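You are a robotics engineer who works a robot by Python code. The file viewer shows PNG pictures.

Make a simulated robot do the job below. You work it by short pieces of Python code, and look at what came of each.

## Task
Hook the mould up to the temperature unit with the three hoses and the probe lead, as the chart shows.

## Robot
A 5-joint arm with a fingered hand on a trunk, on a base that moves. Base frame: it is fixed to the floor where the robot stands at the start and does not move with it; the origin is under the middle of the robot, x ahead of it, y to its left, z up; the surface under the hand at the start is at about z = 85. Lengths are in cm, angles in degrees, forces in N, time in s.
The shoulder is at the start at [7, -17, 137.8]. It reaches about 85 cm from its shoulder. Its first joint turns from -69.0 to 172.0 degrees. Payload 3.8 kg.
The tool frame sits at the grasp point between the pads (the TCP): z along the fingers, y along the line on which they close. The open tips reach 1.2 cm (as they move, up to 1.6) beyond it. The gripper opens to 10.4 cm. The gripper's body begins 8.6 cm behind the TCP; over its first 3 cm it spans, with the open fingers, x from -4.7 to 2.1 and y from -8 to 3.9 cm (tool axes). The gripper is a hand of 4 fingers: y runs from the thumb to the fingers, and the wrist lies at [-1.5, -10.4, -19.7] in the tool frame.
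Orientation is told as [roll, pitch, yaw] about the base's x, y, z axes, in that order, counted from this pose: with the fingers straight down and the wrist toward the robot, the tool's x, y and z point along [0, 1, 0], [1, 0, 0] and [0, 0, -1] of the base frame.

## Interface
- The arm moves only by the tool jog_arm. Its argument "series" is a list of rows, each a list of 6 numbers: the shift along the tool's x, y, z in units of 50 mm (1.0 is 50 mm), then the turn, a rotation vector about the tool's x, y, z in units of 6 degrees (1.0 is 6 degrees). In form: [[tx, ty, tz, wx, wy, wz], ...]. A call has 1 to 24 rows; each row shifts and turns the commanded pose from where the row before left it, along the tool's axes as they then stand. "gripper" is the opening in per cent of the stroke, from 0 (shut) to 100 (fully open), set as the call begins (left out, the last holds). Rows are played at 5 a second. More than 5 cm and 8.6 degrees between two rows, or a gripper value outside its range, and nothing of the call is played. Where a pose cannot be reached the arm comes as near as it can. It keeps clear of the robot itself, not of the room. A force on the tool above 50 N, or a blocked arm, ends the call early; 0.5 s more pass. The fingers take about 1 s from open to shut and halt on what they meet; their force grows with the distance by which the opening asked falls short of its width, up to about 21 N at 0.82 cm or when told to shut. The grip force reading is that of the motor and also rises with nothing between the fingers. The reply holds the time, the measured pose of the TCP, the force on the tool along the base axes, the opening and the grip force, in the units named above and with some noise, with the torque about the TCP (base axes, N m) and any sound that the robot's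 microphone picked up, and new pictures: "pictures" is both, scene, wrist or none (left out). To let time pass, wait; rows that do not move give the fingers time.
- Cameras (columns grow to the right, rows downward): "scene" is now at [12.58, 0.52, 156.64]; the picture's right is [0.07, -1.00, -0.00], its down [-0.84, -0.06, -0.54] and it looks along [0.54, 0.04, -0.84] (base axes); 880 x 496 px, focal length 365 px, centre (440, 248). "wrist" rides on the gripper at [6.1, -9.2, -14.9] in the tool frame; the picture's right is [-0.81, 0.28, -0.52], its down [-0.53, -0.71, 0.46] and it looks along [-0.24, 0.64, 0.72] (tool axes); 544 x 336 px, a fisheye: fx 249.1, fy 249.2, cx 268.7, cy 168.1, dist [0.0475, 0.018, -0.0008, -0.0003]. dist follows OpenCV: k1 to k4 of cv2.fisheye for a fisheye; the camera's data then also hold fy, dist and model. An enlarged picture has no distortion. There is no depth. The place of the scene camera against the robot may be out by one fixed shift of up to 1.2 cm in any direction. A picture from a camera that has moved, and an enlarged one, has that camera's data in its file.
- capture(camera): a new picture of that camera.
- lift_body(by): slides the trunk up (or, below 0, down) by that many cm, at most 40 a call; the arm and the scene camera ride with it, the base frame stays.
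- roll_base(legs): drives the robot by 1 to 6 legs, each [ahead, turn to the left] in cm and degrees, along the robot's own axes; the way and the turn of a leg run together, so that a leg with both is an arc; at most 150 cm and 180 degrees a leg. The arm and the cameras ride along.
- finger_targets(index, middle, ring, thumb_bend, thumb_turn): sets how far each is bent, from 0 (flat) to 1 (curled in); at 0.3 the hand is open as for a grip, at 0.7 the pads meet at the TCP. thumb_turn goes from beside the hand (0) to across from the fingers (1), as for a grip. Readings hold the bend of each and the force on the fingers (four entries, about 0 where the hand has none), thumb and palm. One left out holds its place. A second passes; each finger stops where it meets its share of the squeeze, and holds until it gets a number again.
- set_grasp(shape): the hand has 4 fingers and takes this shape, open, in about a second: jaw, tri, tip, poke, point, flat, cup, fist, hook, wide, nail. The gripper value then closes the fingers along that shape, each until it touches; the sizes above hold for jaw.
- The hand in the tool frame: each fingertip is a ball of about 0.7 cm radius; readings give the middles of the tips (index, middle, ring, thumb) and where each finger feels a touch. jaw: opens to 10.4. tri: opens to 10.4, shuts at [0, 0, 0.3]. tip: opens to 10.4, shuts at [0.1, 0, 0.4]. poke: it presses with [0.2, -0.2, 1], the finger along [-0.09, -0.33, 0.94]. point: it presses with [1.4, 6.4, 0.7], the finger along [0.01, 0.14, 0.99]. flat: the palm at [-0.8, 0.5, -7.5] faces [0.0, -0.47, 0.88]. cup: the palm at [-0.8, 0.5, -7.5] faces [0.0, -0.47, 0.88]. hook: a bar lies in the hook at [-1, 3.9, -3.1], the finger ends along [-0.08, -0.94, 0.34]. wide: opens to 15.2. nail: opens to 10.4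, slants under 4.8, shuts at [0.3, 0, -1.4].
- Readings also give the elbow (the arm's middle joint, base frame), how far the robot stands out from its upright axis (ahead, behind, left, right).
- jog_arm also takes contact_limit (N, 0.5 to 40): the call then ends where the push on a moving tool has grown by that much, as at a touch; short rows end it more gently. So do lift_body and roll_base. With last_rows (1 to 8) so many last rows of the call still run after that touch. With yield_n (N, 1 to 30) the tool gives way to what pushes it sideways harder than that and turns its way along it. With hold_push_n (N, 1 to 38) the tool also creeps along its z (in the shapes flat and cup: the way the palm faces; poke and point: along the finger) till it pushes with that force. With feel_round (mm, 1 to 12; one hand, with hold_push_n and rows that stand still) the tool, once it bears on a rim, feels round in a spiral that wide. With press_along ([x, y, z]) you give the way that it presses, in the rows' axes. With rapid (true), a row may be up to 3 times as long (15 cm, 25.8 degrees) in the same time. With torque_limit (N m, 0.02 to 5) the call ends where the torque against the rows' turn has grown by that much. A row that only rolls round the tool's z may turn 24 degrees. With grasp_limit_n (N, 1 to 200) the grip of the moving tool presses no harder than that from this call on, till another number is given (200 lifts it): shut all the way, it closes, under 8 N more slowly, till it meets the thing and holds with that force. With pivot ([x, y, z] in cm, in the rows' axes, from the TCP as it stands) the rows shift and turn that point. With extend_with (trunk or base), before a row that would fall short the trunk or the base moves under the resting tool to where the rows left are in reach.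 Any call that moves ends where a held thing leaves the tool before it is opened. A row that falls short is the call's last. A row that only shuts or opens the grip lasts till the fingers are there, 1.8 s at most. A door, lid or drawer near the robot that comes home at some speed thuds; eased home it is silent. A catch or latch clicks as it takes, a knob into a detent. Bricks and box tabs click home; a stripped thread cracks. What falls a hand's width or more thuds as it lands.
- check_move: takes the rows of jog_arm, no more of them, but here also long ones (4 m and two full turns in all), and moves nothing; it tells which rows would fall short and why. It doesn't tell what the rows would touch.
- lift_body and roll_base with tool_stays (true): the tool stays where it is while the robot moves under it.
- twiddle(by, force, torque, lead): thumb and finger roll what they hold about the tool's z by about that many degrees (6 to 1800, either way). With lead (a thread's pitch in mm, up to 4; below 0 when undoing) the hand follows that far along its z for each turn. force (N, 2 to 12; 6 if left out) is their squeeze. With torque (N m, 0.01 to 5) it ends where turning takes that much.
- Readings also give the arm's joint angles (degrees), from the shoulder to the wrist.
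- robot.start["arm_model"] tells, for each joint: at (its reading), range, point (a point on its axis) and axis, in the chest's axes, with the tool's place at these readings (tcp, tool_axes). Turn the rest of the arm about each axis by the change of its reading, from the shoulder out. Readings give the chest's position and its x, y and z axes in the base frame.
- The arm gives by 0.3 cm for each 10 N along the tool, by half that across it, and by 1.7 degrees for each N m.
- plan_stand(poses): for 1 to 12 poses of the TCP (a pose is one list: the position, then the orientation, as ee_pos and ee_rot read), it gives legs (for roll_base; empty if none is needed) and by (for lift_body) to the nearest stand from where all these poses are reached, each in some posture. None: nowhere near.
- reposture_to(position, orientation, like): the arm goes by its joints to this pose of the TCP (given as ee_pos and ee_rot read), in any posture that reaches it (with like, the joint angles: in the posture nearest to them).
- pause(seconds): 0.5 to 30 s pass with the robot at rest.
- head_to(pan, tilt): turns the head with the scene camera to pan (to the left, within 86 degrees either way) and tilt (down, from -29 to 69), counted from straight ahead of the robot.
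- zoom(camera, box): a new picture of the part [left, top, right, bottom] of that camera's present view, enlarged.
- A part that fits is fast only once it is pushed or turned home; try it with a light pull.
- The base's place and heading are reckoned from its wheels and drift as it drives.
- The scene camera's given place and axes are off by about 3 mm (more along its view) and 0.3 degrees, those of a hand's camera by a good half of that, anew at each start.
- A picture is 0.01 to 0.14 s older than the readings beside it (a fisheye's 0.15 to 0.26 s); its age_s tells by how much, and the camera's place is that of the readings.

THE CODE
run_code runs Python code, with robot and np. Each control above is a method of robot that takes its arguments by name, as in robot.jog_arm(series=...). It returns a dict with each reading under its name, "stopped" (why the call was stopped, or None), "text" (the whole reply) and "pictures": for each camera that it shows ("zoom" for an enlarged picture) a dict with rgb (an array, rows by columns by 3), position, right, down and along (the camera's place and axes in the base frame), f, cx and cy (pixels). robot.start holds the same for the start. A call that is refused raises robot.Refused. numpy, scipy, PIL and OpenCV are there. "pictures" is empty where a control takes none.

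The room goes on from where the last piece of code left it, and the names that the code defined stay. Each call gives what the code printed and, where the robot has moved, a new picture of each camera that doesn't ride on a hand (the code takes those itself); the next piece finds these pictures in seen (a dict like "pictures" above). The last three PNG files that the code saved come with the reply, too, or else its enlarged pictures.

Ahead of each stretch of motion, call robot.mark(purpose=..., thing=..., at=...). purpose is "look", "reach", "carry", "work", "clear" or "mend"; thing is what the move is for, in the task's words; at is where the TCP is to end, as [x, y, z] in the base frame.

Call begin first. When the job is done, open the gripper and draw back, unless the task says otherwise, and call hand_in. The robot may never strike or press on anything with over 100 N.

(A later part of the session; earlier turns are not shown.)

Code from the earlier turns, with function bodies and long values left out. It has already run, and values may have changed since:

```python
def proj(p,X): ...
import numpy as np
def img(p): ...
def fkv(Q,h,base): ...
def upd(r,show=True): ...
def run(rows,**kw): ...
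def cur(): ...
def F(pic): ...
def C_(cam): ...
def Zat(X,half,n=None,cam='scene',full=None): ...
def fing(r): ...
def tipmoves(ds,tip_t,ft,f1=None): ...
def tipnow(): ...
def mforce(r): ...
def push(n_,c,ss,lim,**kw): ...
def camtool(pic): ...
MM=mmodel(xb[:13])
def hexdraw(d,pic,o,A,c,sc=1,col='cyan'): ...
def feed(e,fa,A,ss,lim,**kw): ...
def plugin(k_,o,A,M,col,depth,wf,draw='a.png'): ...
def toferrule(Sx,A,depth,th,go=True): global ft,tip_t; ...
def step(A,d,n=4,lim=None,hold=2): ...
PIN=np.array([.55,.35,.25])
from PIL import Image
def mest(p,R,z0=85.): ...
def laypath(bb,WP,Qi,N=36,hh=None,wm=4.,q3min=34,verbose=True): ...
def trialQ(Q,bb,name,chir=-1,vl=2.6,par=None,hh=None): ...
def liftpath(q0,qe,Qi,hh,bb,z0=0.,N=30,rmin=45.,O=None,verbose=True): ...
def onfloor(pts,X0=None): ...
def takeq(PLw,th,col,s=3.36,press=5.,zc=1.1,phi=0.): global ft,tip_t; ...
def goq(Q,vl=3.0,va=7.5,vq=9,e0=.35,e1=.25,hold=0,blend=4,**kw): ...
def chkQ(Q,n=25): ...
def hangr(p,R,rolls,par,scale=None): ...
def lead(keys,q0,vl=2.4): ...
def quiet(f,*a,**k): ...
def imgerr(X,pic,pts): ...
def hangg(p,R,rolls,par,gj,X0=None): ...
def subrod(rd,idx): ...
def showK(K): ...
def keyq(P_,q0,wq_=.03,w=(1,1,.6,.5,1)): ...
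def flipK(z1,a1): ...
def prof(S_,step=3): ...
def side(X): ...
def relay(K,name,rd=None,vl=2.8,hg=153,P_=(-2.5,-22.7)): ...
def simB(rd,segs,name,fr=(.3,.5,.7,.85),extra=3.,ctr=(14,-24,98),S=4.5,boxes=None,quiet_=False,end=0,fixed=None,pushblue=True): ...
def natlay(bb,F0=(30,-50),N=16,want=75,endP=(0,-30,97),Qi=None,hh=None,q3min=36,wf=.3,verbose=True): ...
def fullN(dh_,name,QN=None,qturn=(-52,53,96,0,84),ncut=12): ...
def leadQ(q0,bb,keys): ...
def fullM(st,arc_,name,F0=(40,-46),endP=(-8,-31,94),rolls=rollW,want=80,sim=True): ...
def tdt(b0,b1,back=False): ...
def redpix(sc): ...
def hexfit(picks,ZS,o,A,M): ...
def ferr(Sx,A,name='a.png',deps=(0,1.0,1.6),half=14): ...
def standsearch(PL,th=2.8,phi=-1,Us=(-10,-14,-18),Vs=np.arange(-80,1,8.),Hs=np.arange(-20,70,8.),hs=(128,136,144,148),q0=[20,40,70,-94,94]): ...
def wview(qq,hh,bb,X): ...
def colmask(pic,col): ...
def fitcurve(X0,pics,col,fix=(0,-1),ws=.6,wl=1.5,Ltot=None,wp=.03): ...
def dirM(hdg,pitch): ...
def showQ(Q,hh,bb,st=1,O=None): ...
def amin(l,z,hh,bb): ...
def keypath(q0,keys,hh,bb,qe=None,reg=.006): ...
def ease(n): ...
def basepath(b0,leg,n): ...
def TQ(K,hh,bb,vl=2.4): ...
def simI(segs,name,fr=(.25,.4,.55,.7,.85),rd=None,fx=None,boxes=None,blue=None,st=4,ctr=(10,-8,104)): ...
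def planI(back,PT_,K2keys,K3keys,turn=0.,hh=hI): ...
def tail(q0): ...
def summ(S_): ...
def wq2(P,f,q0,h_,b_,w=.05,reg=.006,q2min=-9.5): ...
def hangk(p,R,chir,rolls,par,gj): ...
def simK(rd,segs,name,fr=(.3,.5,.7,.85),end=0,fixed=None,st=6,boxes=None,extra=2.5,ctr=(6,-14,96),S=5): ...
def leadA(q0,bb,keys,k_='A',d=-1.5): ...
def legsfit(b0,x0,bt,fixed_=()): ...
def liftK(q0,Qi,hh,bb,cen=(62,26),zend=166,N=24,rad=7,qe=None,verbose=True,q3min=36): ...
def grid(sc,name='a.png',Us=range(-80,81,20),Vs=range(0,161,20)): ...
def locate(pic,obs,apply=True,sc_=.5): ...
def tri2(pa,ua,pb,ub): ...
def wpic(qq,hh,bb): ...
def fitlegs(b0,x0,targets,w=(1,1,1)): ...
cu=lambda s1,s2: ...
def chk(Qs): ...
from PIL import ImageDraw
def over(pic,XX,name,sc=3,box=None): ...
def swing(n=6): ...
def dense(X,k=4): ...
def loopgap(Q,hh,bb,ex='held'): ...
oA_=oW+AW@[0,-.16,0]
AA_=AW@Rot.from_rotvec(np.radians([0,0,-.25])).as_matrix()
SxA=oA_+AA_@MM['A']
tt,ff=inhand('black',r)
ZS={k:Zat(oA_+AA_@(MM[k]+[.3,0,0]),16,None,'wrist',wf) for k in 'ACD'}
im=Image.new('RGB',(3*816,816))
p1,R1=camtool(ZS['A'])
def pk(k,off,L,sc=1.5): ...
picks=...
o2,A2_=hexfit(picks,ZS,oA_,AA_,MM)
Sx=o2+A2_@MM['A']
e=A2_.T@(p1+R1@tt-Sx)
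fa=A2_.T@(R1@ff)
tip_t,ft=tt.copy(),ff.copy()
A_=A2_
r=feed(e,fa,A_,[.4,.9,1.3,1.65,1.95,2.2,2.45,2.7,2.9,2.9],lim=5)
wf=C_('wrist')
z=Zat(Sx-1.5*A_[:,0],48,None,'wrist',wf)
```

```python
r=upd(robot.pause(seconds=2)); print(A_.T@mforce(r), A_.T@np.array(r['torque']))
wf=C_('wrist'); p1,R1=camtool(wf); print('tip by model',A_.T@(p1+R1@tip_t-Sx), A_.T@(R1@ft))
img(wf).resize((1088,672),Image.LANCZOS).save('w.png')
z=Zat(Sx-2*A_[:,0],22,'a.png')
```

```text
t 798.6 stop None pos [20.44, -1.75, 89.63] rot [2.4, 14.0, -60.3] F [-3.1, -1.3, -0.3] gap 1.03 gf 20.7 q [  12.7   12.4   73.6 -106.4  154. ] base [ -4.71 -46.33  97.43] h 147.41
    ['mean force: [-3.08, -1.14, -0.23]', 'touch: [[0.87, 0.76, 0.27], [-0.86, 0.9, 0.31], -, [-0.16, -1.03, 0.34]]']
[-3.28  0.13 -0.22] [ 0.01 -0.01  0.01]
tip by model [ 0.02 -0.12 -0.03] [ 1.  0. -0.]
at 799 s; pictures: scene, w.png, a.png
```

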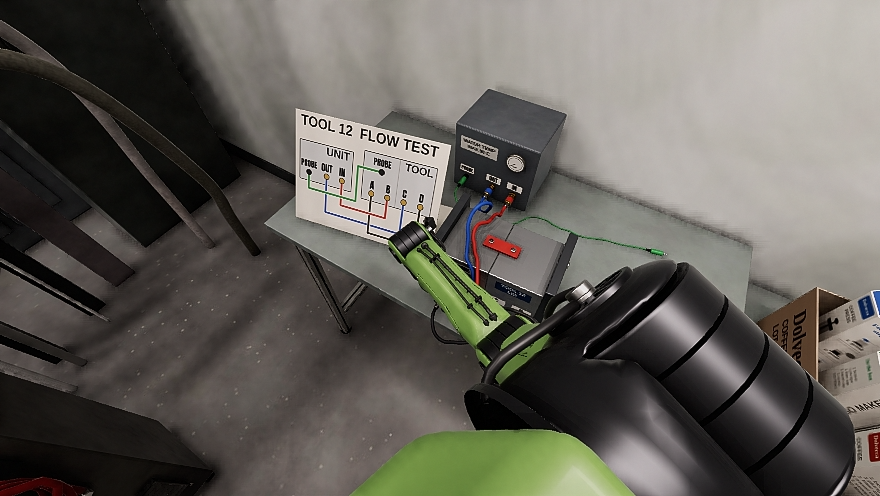

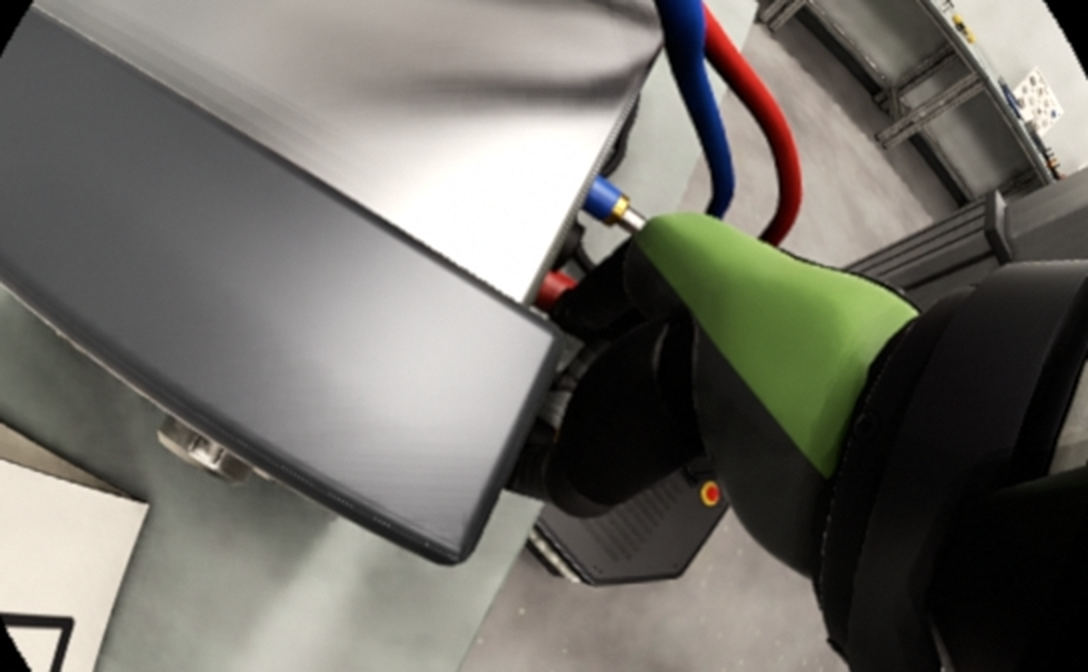

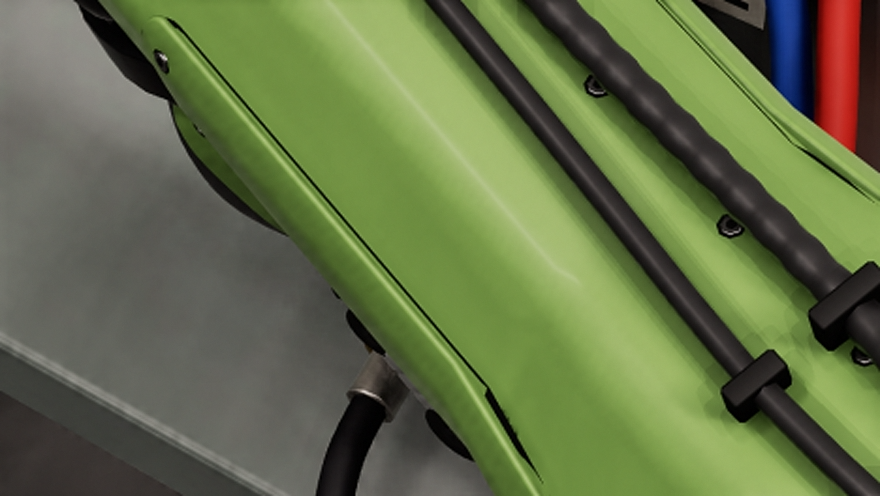

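```python
t0=tipnow(); c=np.array([0,.13,.15])
ds=[A_@(np.array([s,0,0])+c*w) for s,w in [(-.15,.4),(-.15,1),(0,1),(.2,1),(.4,1),(.6,1),(.8,1),(.95,1),(.95,1)]]
r=run(tipmoves(ds,tip_t,ft),contact_limit=4.5); fing(r)
def tipm():
    p1,R1=camtool(C_('wrist')); return A_.T@(p1+R1@tip_t-Sx)
print('tip',tipm(),'F',A_.T@mforce(r),'T',A_.T@np.array(r['torque']))
```

```text
t 800.7 stop stopped in row 8: the force on the tool changed by as much as was asked; the commanded pose now lies on the row's line, as far along as the tool got pos [20.76, -1.43, 89.71] rot [2.4, 13.7, -60.3] F [-0.5, 0.5, 0.4] gap 0.92 gf 21.5 q [  13.4   12.6   72.6 -106.3  153.7] base [ -4.69 -46.3   97.43] h 147.41
    ['touch: [[0.91, 0.83, 0.33], [-0.77, 0.73, 0.26], -, [0.05, -0.99, 0.33]]', "joints allow a turn about the tool's z of: [0.0, 0.0]", "stopped in row 8: the force on the tool changed by as much as was asked; the commanded pose now lies on the row's line, as far along as the tool got"]
   tips [[0.84, 1.09, 0.47], [-0.75, 1.05, 0.29], [-2.55, -0.42, -6.62], [0.02, -1.56, 0.23]] ff [8.6, 10.9, 0.0, 0.1, 20.5, 0.0] bend [0.68, 0.68, 1.0, 0.65, 1.0]
tip [ 0.49 -0.01  0.13] F [-0.27  0.65  0.4 ] T [ 0.02 -0.04  0.08]
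at 801 s; pictures: scene
```

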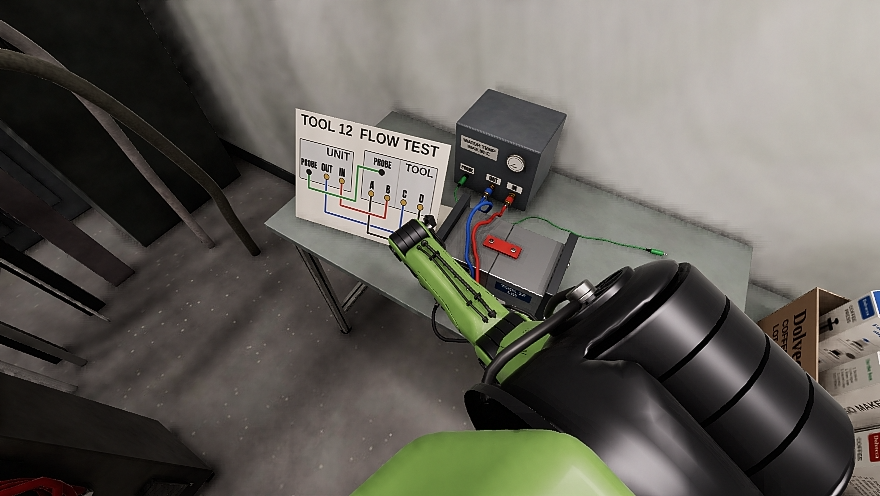

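```python
r=upd(robot.pause(seconds=1.5)); print('tip',tipm(),'F',A_.T@mforce(r),'T',A_.T@np.array(r['torque']))
z2=Zat(Sx-2*A_[:,0],22,None)
im=Image.new('RGB',(1600,800))
for i,zz in enumerate((z,z2)):
    s_=img(zz).resize((880*4,496*4),Image.BICUBIC); d_=ImageDraw.Draw(s_)
    for dep,col in zip((0,.5,1.0,1.6),('yellow','magenta','cyan','lime')):
        for a in np.radians(np.arange(0,360,12)):
            u_,v_=proj(F(zz),Sx+(dep-5.8)*A_[:,0]+.5*(np.cos(a)*A_[:,1]+np.sin(a)*A_[:,2]))[0]*4; d_.ellipse([u_-2,v_-2,u_+2,v_+2],fill=col)
    im.paste(s_.crop((1100,1150,1900,1950)),(800*i,0))
im.save('a.png')
```

```text
t 802.2 stop None pos [20.8, -1.27, 89.86] rot [2.5, 13.7, -60.3] F [-4.0, -0.4, -1.0] gap 0.91 gf 20.8 q [  13.4   12.7   72.7 -106.5  153.6] base [ -4.72 -46.31  97.43] h 147.41
    ['mean force: [-3.71, -0.61, -0.86]', 'touch: [[0.9, 0.82, 0.3], [-0.81, 0.83, 0.32], -, [0.02, -1.06, 0.37]]']
tip [ 0.47 -0.1   0.15] F [-3.66  0.86 -0.85] T [0.02 0.02 0.05]
at 802 s; pictures: scene, a.png
```

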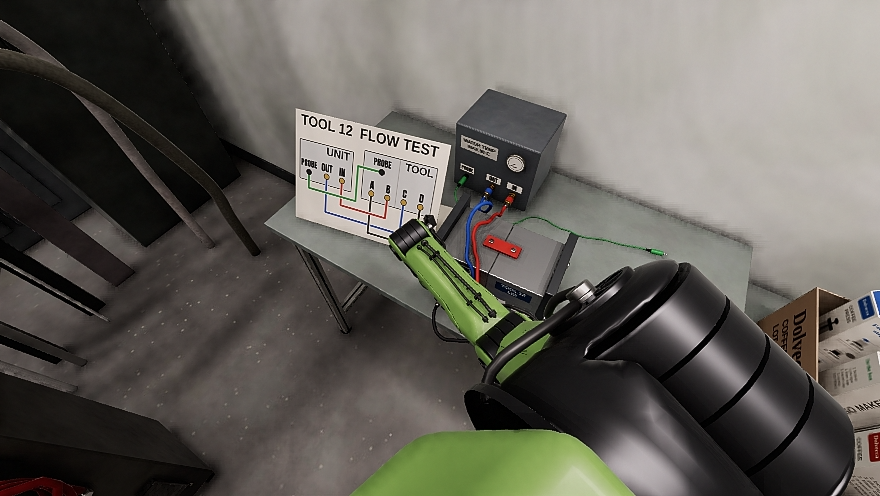

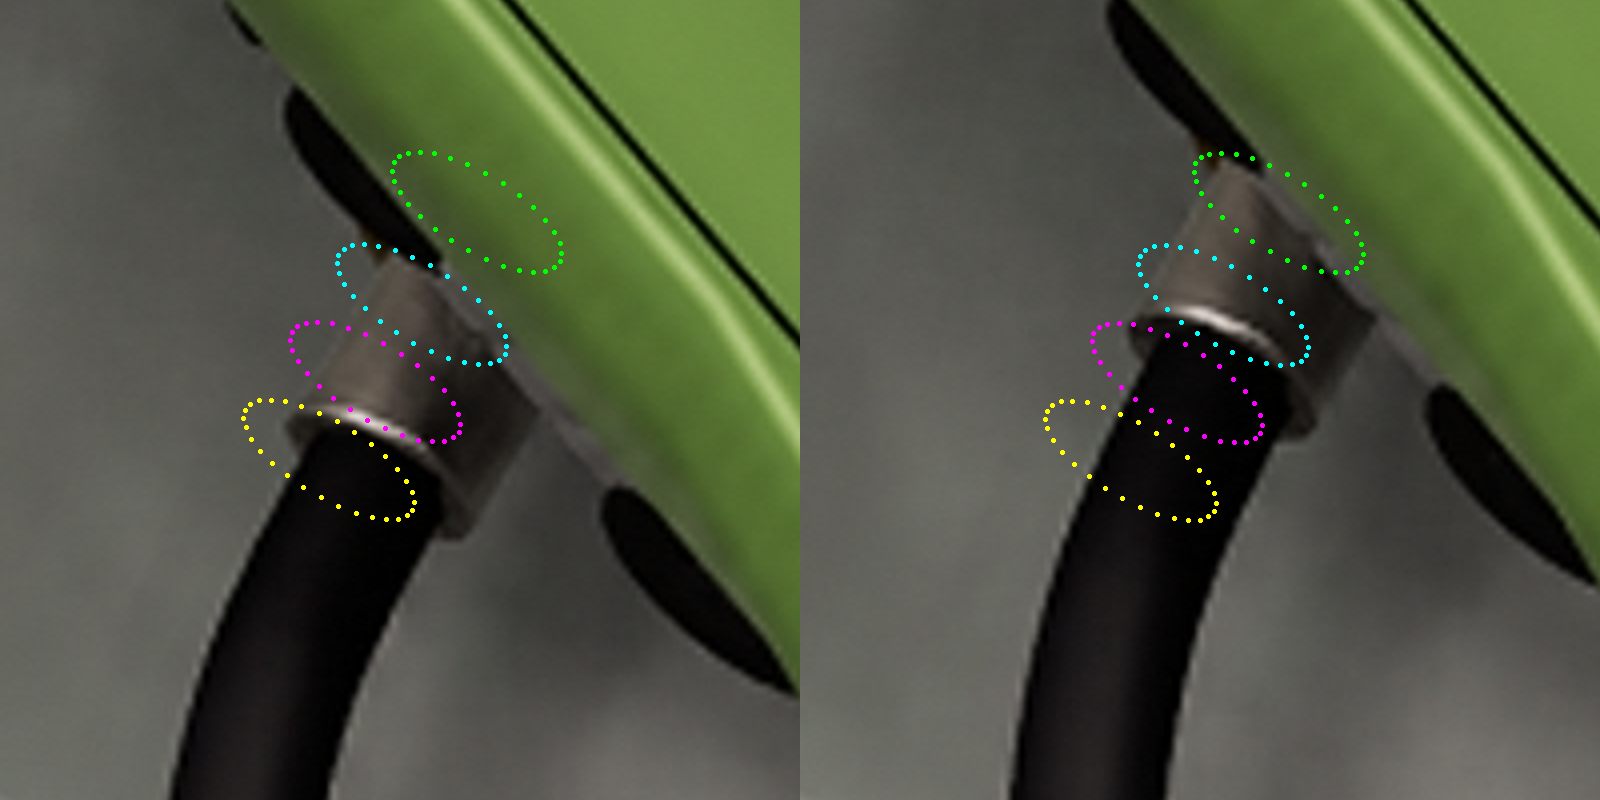

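```python
r=push(A_[:,0],A_@[0,.14,-.02],[.1,.25,.4,.55,.7,.7,.7],lim=8); fing(r)
r=upd(robot.pause(seconds=1.),show=False); print('tip',tipm(),'F',A_.T@mforce(r),'T',A_.T@np.array(r['torque']))
def ferrview(zs,name='a.png',crop=(1100,950,1900,1750),deps=(0,.5,1.0,1.6)):
    im=Image.new('RGB',(800*len(zs),800))
    for i,zz in enumerate(zs):
        s_=img(zz).resize((880*4,496*4),Image.BICUBIC); d_=ImageDraw.Draw(s_)
        for dep,col in zip(deps,('yellow','magenta','cyan','lime')):
            for a in np.radians(np.arange(0,360,12)):
                u_,v_=proj(F(zz),Sx+(dep-5.8)*A_[:,0]+.5*(np.cos(a)*A_[:,1]+np.sin(a)*A_[:,2]))[0]*4; d_.ellipse([u_-2,v_-2,u_+2,v_+2],fill=col)
        c_=proj(F(zz),Sx-5*A_[:,0])[0]*4; im.paste(s_.crop((int(c_[0])-400,int(c_[1])-400,int(c_[0])+400,int(c_[1])+400)),(800*i,0))
    im.save(name)
z3=Zat(Sx-2*A_[:,0],22,None); ferrview([z2,z3])
```

```text
t 803.7 stop None pos [21.22, -1.12, 89.77] rot [2.4, 13.1, -60.7] F [-6.8, -3.1, 0.0] gap 0.91 gf 21.1 q [  14.6   13.    70.6 -106.4  153.4] base [ -4.74 -46.52  97.44] h 147.46
    ['mean force: [-7.6, -3.15, -0.44]', 'touch: [[0.83, 0.84, 0.48], [-0.92, 0.84, 0.32], -, [0.01, -1.04, 0.29]]', "joints allow a turn about the tool's z of: [0.0, 0.0]"]
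moved 0.39 -0.14 -0.03 F along/left/up -8.2 0.0 -0.4 [8.9, 10.5, 0.0, 0.0, 20.4, 0.0]
   tips [[0.84, 1.09, 0.47], [-0.75, 1.05, 0.29], [-2.55, -0.42, -6.62], [0.02, -1.56, 0.23]] ff [8.9, 10.5, 0.0, 0.0, 20.4, 0.0] bend [0.67, 0.68, 1.0, 0.65, 1.0]
tip [0.86 0.04 0.11] F [-7.83  0.14 -0.46] T [0.03 0.01 0.05]
at 805 s; pictures: scene, a.png
```

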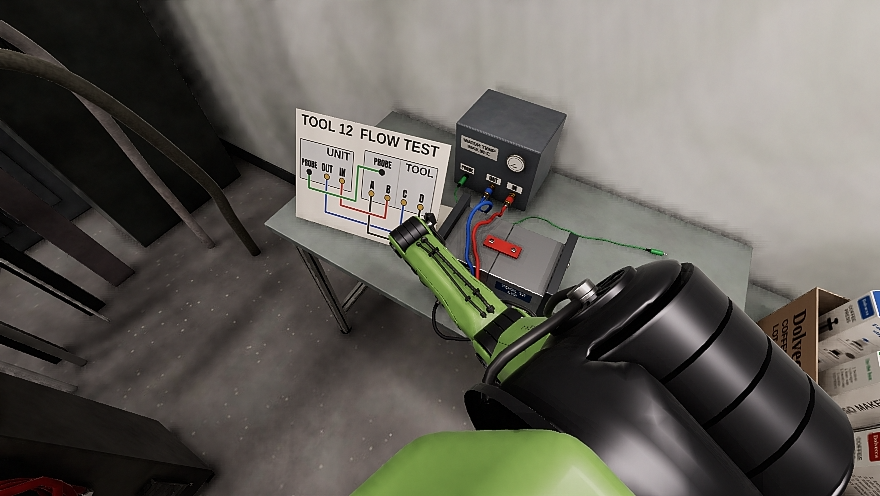

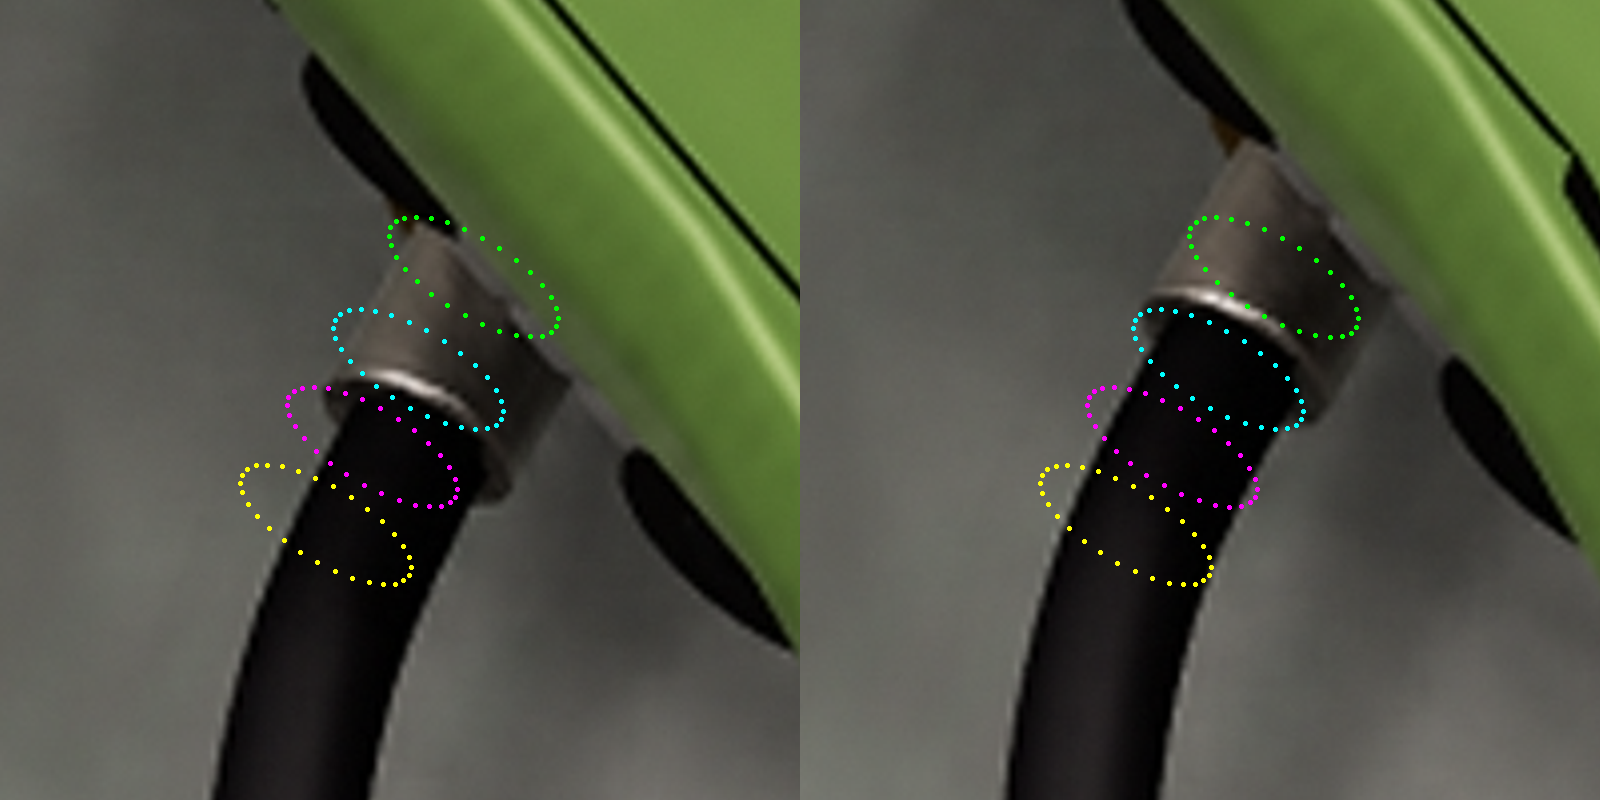

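```python
r=step(A_,[-.42,0,0],n=2); print('tip',tipm(),'T',A_.T@np.array(r['torque']))
z4=Zat(Sx-2*A_[:,0],22,None); ferrview([z3,z4])
print(PIN); toferrule(Sx,A_,.85,3,go=False)
```

```text
t 805.6 stop None pos [21.07, -1.04, 89.7] rot [2.4, 13.2, -60.6] F [-2.7, -0.1, -0.8] gap 0.91 gf 20.7 q [  14.4   12.9   71.1 -106.5  153.6] base [ -4.78 -46.57  97.42] h 147.54
    ['mean force: [-2.23, -0.34, -0.32]', 'touch: [[0.89, 0.81, 0.45], [-0.8, 0.79, 0.33], -, [0.05, -0.95, 0.29]]', "joints allow a turn about the tool's z of: [0.0, 0.0]"]
cmd [-0.42  0.    0.  ] moved [-0.18 -0.03  0.16] F [-2.19  0.54 -0.32] ff 9.0 19.9 [0.84, 1.09, 0.47] [0.09, -1.47, 0.24]
tip [0.86 0.12 0.05] T [ 0.01 -0.    0.04]
[0.55 0.35 0.25]
[-2.58  0.32  0.15] [   9.94   10.97   78.83 -106.17  155.73] [22.6  0.1 16.9] {'table': (3.1, (2, 17)), 'mould': (1.9, (0, 9)), 'plateL': (2.0, (0, 9)), 'sA': (1.3, (0, 16)), 'sB': (1.0, (0, 11)), 'sC': (5.6, (0, 19)), 'sMP': (0.5, (0, 7)), 'pC': (5.2, (1, 19)), 'blue1': (2.4, (4, 14)), 'blue2': (-0.2, (3, 14)), 'blue3': (5.3, (0, 14)), 'pB': (-0.5, (3, 19))}
at 806 s; pictures: scene, a.png
```

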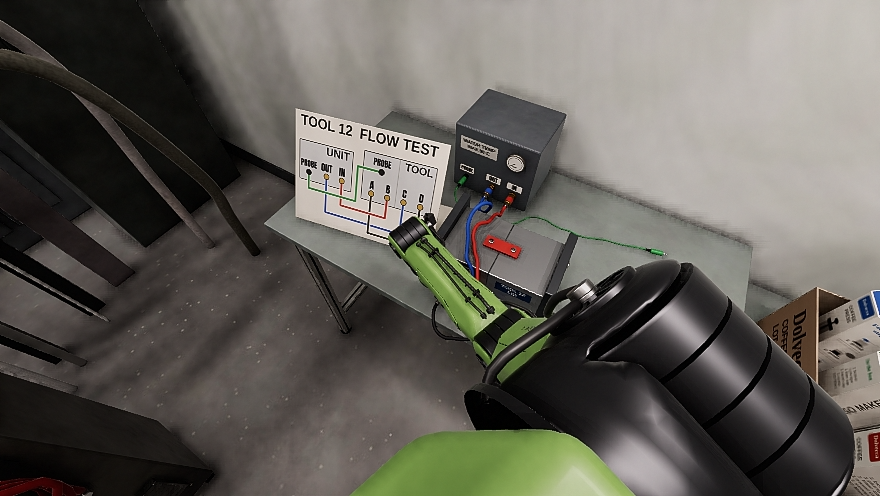

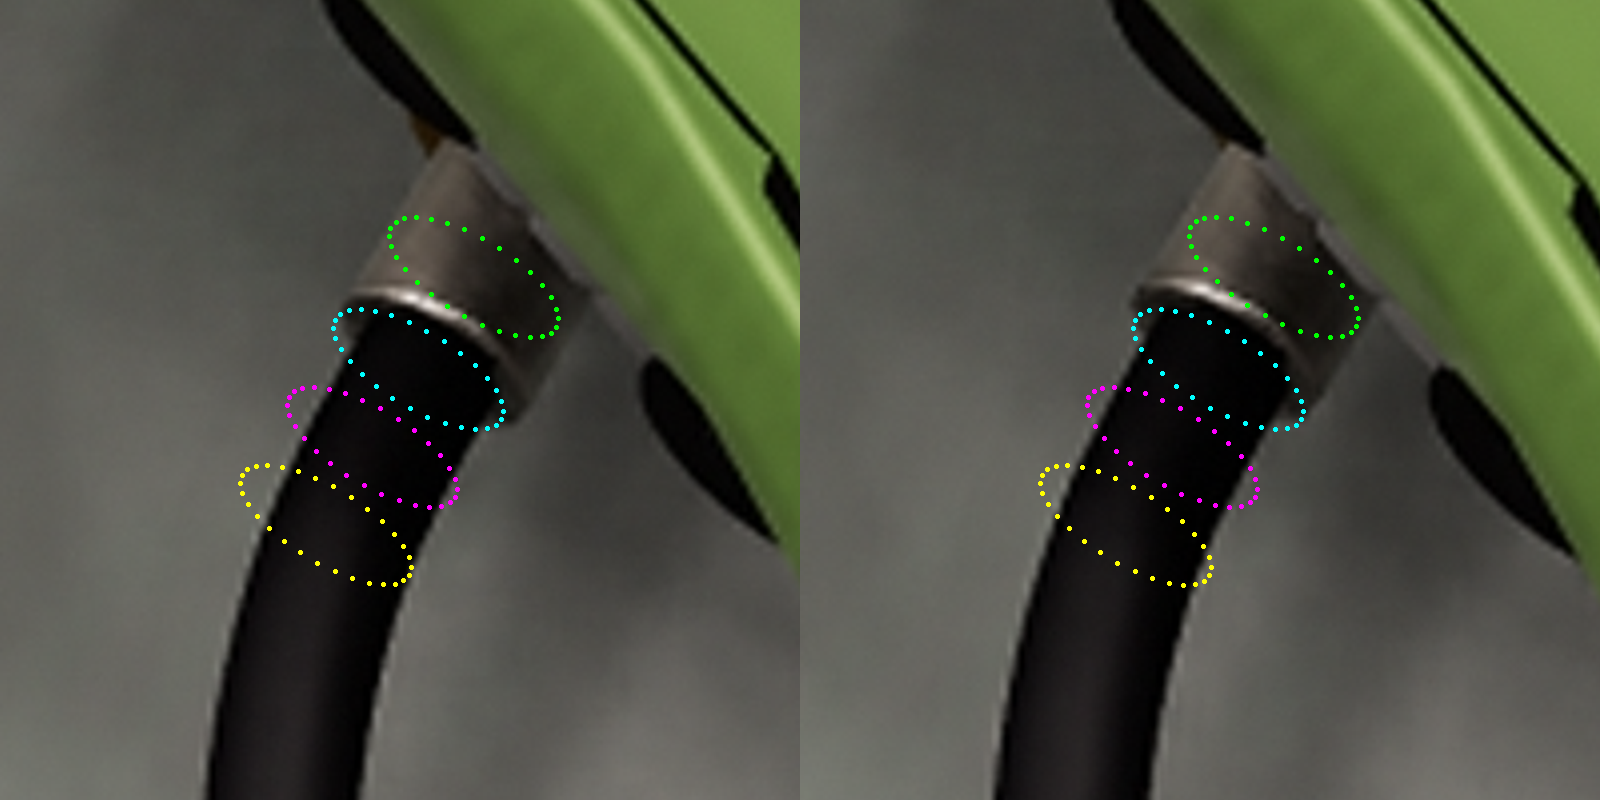

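```python
robot.mark(purpose='work',thing='black hose',at=[float(x) for x in fkv(*cur())[0]+A_@[-2.55,.3,.15]])
r=toferrule(Sx,A_,.88,3); print('PIN at',tipm(),'F',A_.T@mforce(r))
wf=C_('wrist'); img(wf).resize((1088,672),Image.LANCZOS).save('w.png')
z5=Zat(Sx-2*A_[:,0],22,None); ferrview([z4,z5])
zz=Zat(Sx-3.2*A_[:,0],40,None,'wrist',wf); s_=img(zz).resize((1088,1088),Image.BICUBIC); d_=ImageDraw.Draw(s_)
for s,rr in ((1.6,.88),(2.4,.9),(4.0,.9),(4.6,.88),(5.8,.5)):
    d_.line([tuple(proj(F(zz),Sx+(.9-s)*A_[:,0]+rr*(np.cos(a)*A_[:,1]+np.sin(a)*A_[:,2]))[0]*2) for a in np.radians(np.arange(0,361,15))],fill='cyan')
s_.save('b.png'); Image.open('a.png').save('a.png')
```

```text
[-2.55  0.32  0.15] [   9.98   10.99   78.76 -106.17  155.71] [22.6  0.1 16.9] {'table': (3.1, (2, 17)), 'mould': (1.9, (0, 9)), 'plateL': (2.0, (0, 9)), 'sA': (1.3, (0, 16)), 'sB': (1.0, (0, 11)), 'sC': (5.6, (0, 19)), 'sMP': (0.5, (0, 7)), 'pC': (5.2, (1, 19)), 'blue1': (2.4, (4, 14)), 'blue2': (-0.2, (3, 14)), 'blue3': (5.3, (0, 14)), 'pB': (-0.5, (3, 19))}
t 809.4 stop None pos [18.58, -1.89, 90.07] rot [2.9, 17.0, -60.5] F [-0.4, -0.1, 0.2] gap 2.64 gf 0.0 q [  10.4   10.8   78.5 -106.3  155.7] base [ -4.71 -46.54  97.43] h 147.55
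    ['mean force: [0.07, 0.09, -0.09]', "joints allow a turn about the tool's z of: [0.0, 0.0]"]
   tips [[0.94, 2.04, 0.38], [-0.76, 2.13, 0.38], [-2.48, -0.7, -5.62], [0.0, -2.15, 0.28]] ff [0.0, 0.0, 0.1, 0.0, 0.0, 0.2] bend [0.59, 0.59, 0.95, 0.6, 1.0]
PIN at [-4.23  0.21  0.19] F [ 0.1   0.06 -0.09]
at 809 s; pictures: scene, w.png, b.png, a.png
```

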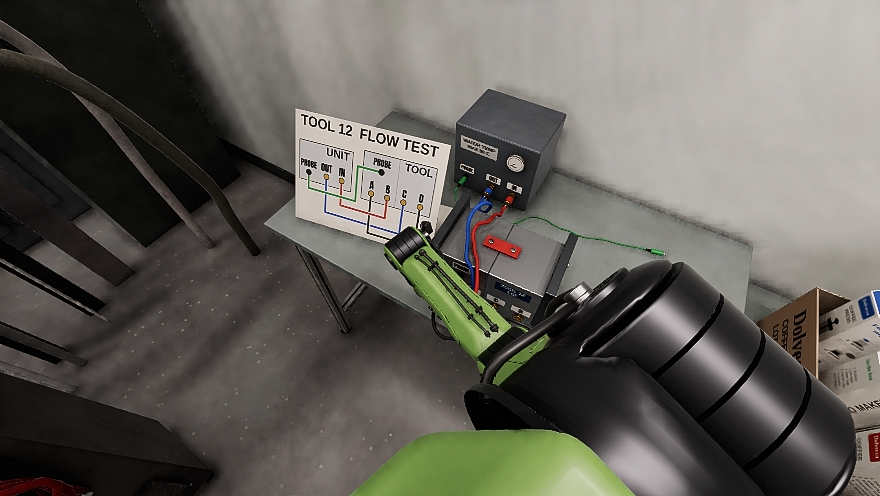

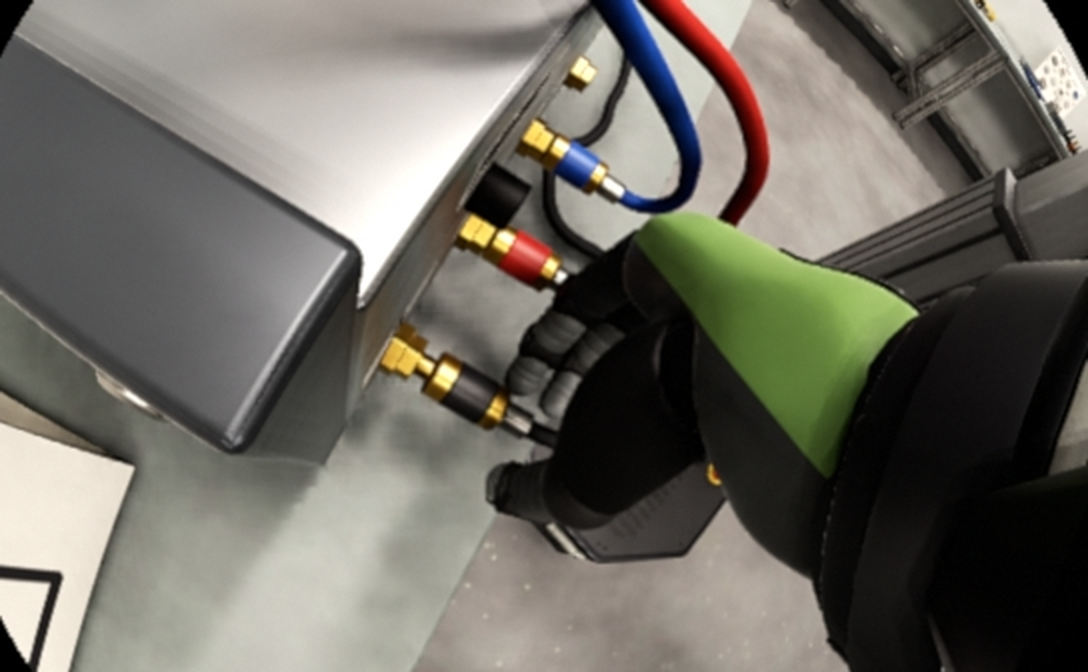

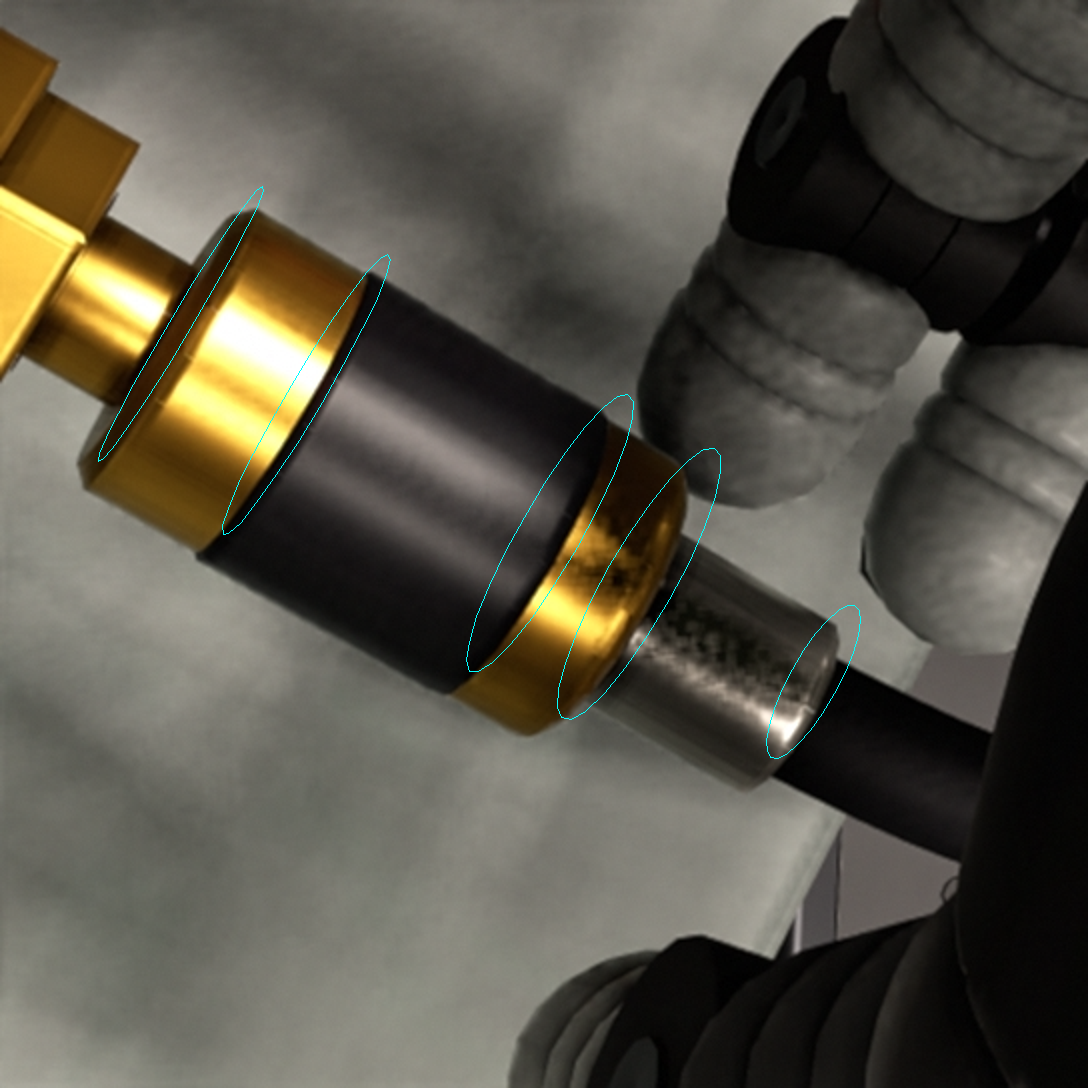

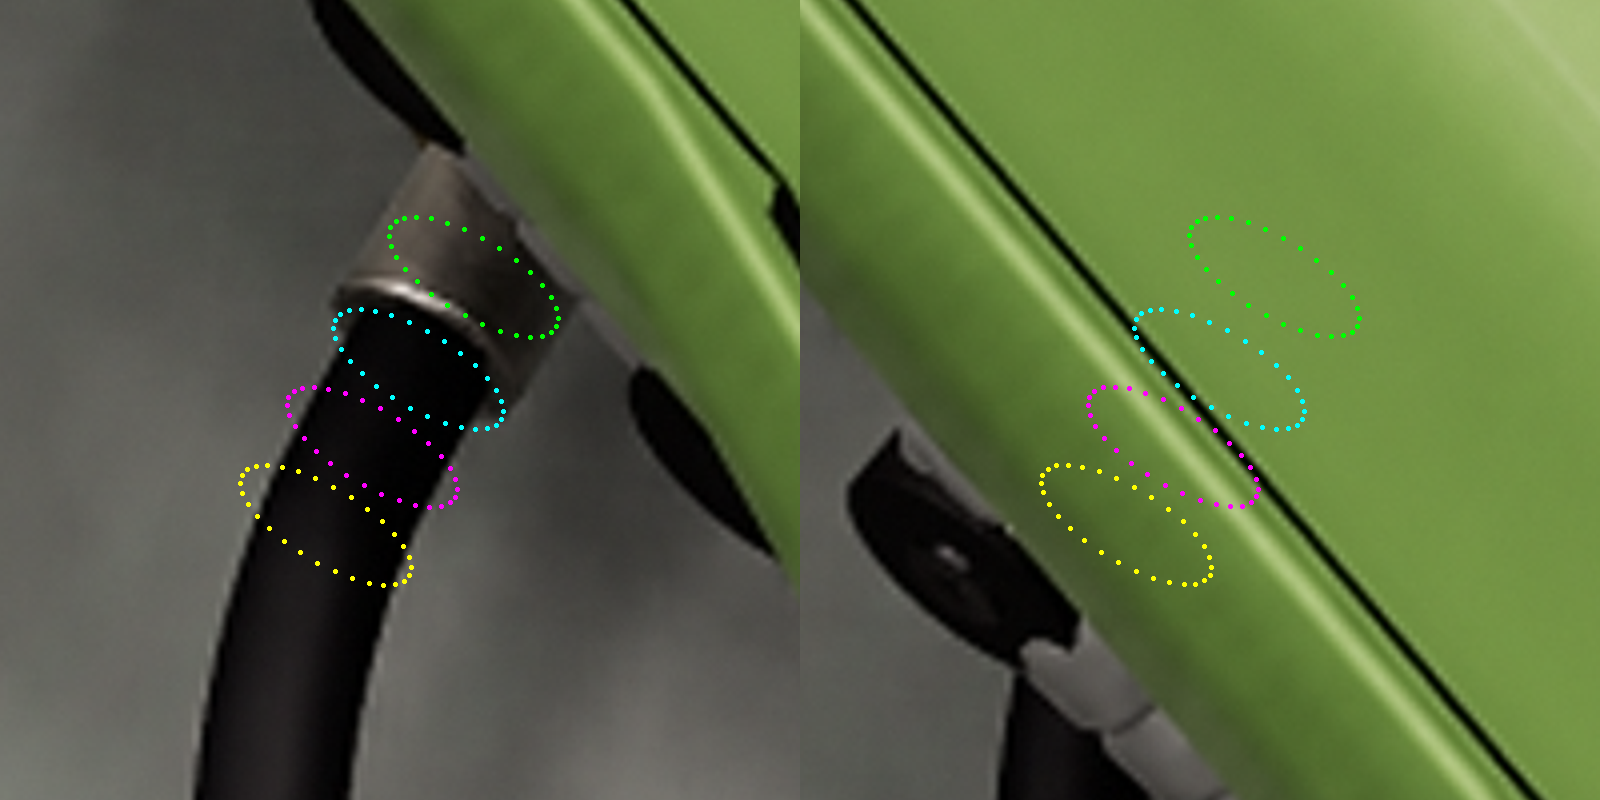

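```python
tt_,ff_=plugin('A',o2,A2_,MM,'black',.92,wf); print('ferrule in tool',tt_-5.15*ff_)
Image.open('a.png').save('a.png')
```

```text
edges {'sil': 24, 'band': 47, 'tip': 0} med res 0.004 cm sd depth 0.050
  tip in tool [5.69 0.51 0.69] [-0.1 -0.5] tip-socket [ 0.93  0.11 -0.03] dir [ 1.   -0.01  0.05]
ferrule in tool [0.54 0.55 0.7 ]
at 809 s; pictures: a.png
```

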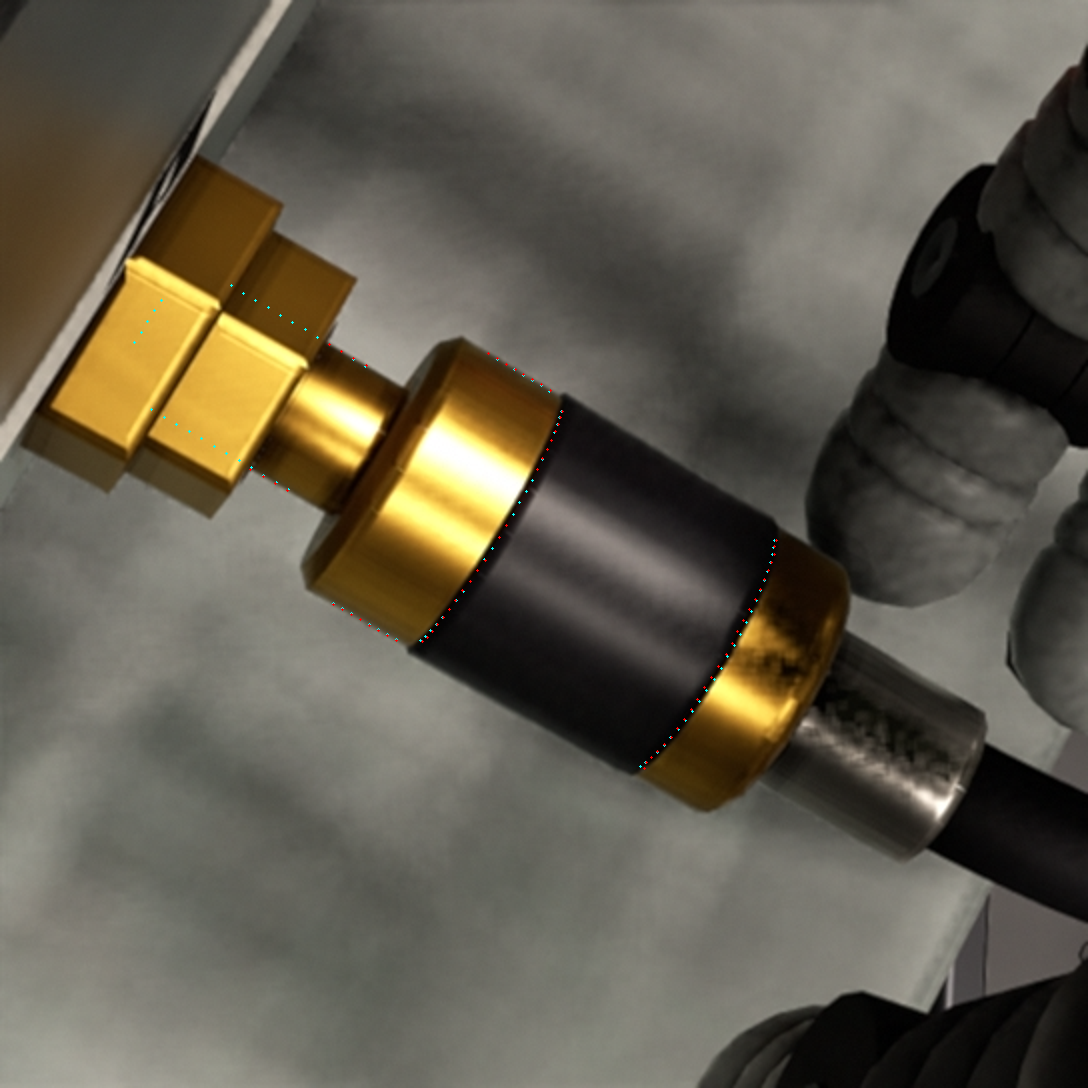

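```python
r=step(A_,[0,0,-.34],n=2,hold=1)
wf=C_('wrist'); tt_,ff_=plugin('A',o2,A2_,MM,'black',.92,wf,draw=None); print('ferrule in tool',tt_-5.15*ff_)
fe=tt_-5.15*ff_
if abs(fe[2]-.3)<.22 and abs(fe[0]-.55)<.15:
    r=upd(robot.finger_targets(index=.84,middle=.57,thumb_bend=.775,thumb_turn=.945)); fing(r); print(A_.T@mforce(r))
wf=C_('wrist'); zz=Zat(Sx-3*A_[:,0],48,None,'wrist',wf); img(zz).resize((1088,1088),Image.BICUBIC).save('w.png')
```

```text
t 810.1 stop None pos [18.63, -2.0, 89.65] rot [3.2, 17.3, -60.5] F [0.0, 0.7, -0.5] gap 2.64 gf 0.0 q [  10.1   10.8   78.2 -105.3  155.9] base [ -4.71 -46.53  97.43] h 147.55
    ["joints allow a turn about the tool's z of: [0.0, 0.0]"]
cmd [ 0.    0.   -0.34] moved [ 0.03 -0.05 -0.35] F [ 0.27  0.65 -0.5 ] ff 0.0 0.0 [0.94, 2.04, 0.38] [0.0, -2.15, 0.28]
  edges {'sil': 24, 'band': 48, 'tip': 0} med res 0.004 cm sd depth 0.056
  tip in tool [5.8  0.52 0.6 ] [ 0.  -0.5] tip-socket [ 0.98  0.09 -0.44] dir [ 1.   -0.01  0.05]
ferrule in tool [0.65 0.56 0.59]
at 810 s; pictures: scene, w.png
```

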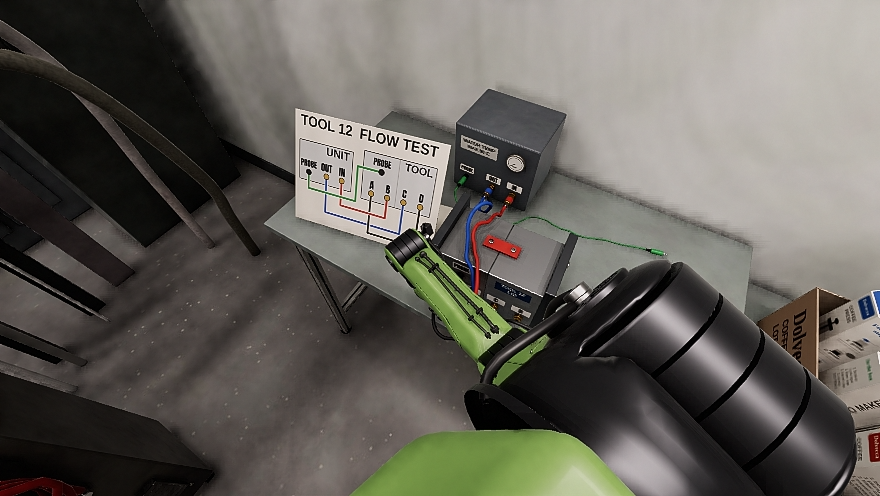

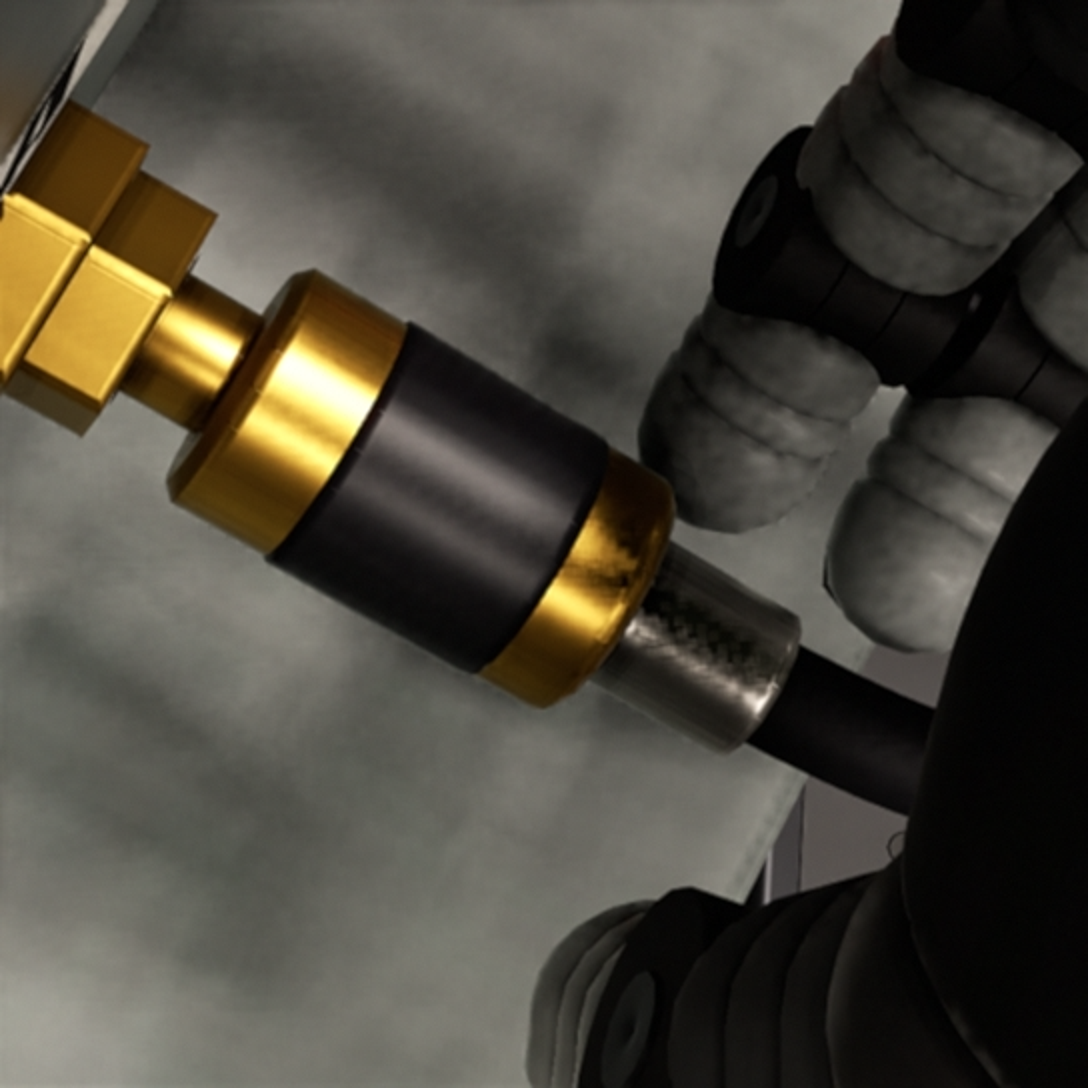

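```python
ZS={k:Zat(o2+A2_@(MM[k]+[.3,0,0]),16,None,'wrist',wf) for k in 'ACD'}
im=Image.new('RGB',(3*816,816))
for i,k in enumerate('ACD'):
    s_=img(ZS[k]).resize((816,816),Image.BICUBIC); d_=ImageDraw.Draw(s_); hexdraw(d_,ZS[k],o2,A2_,MM[k],1.5); im.paste(s_,(816*i,0))
im.save('c.png')
```

```text
at 810 s; pictures: none, as the robot has not moved
```

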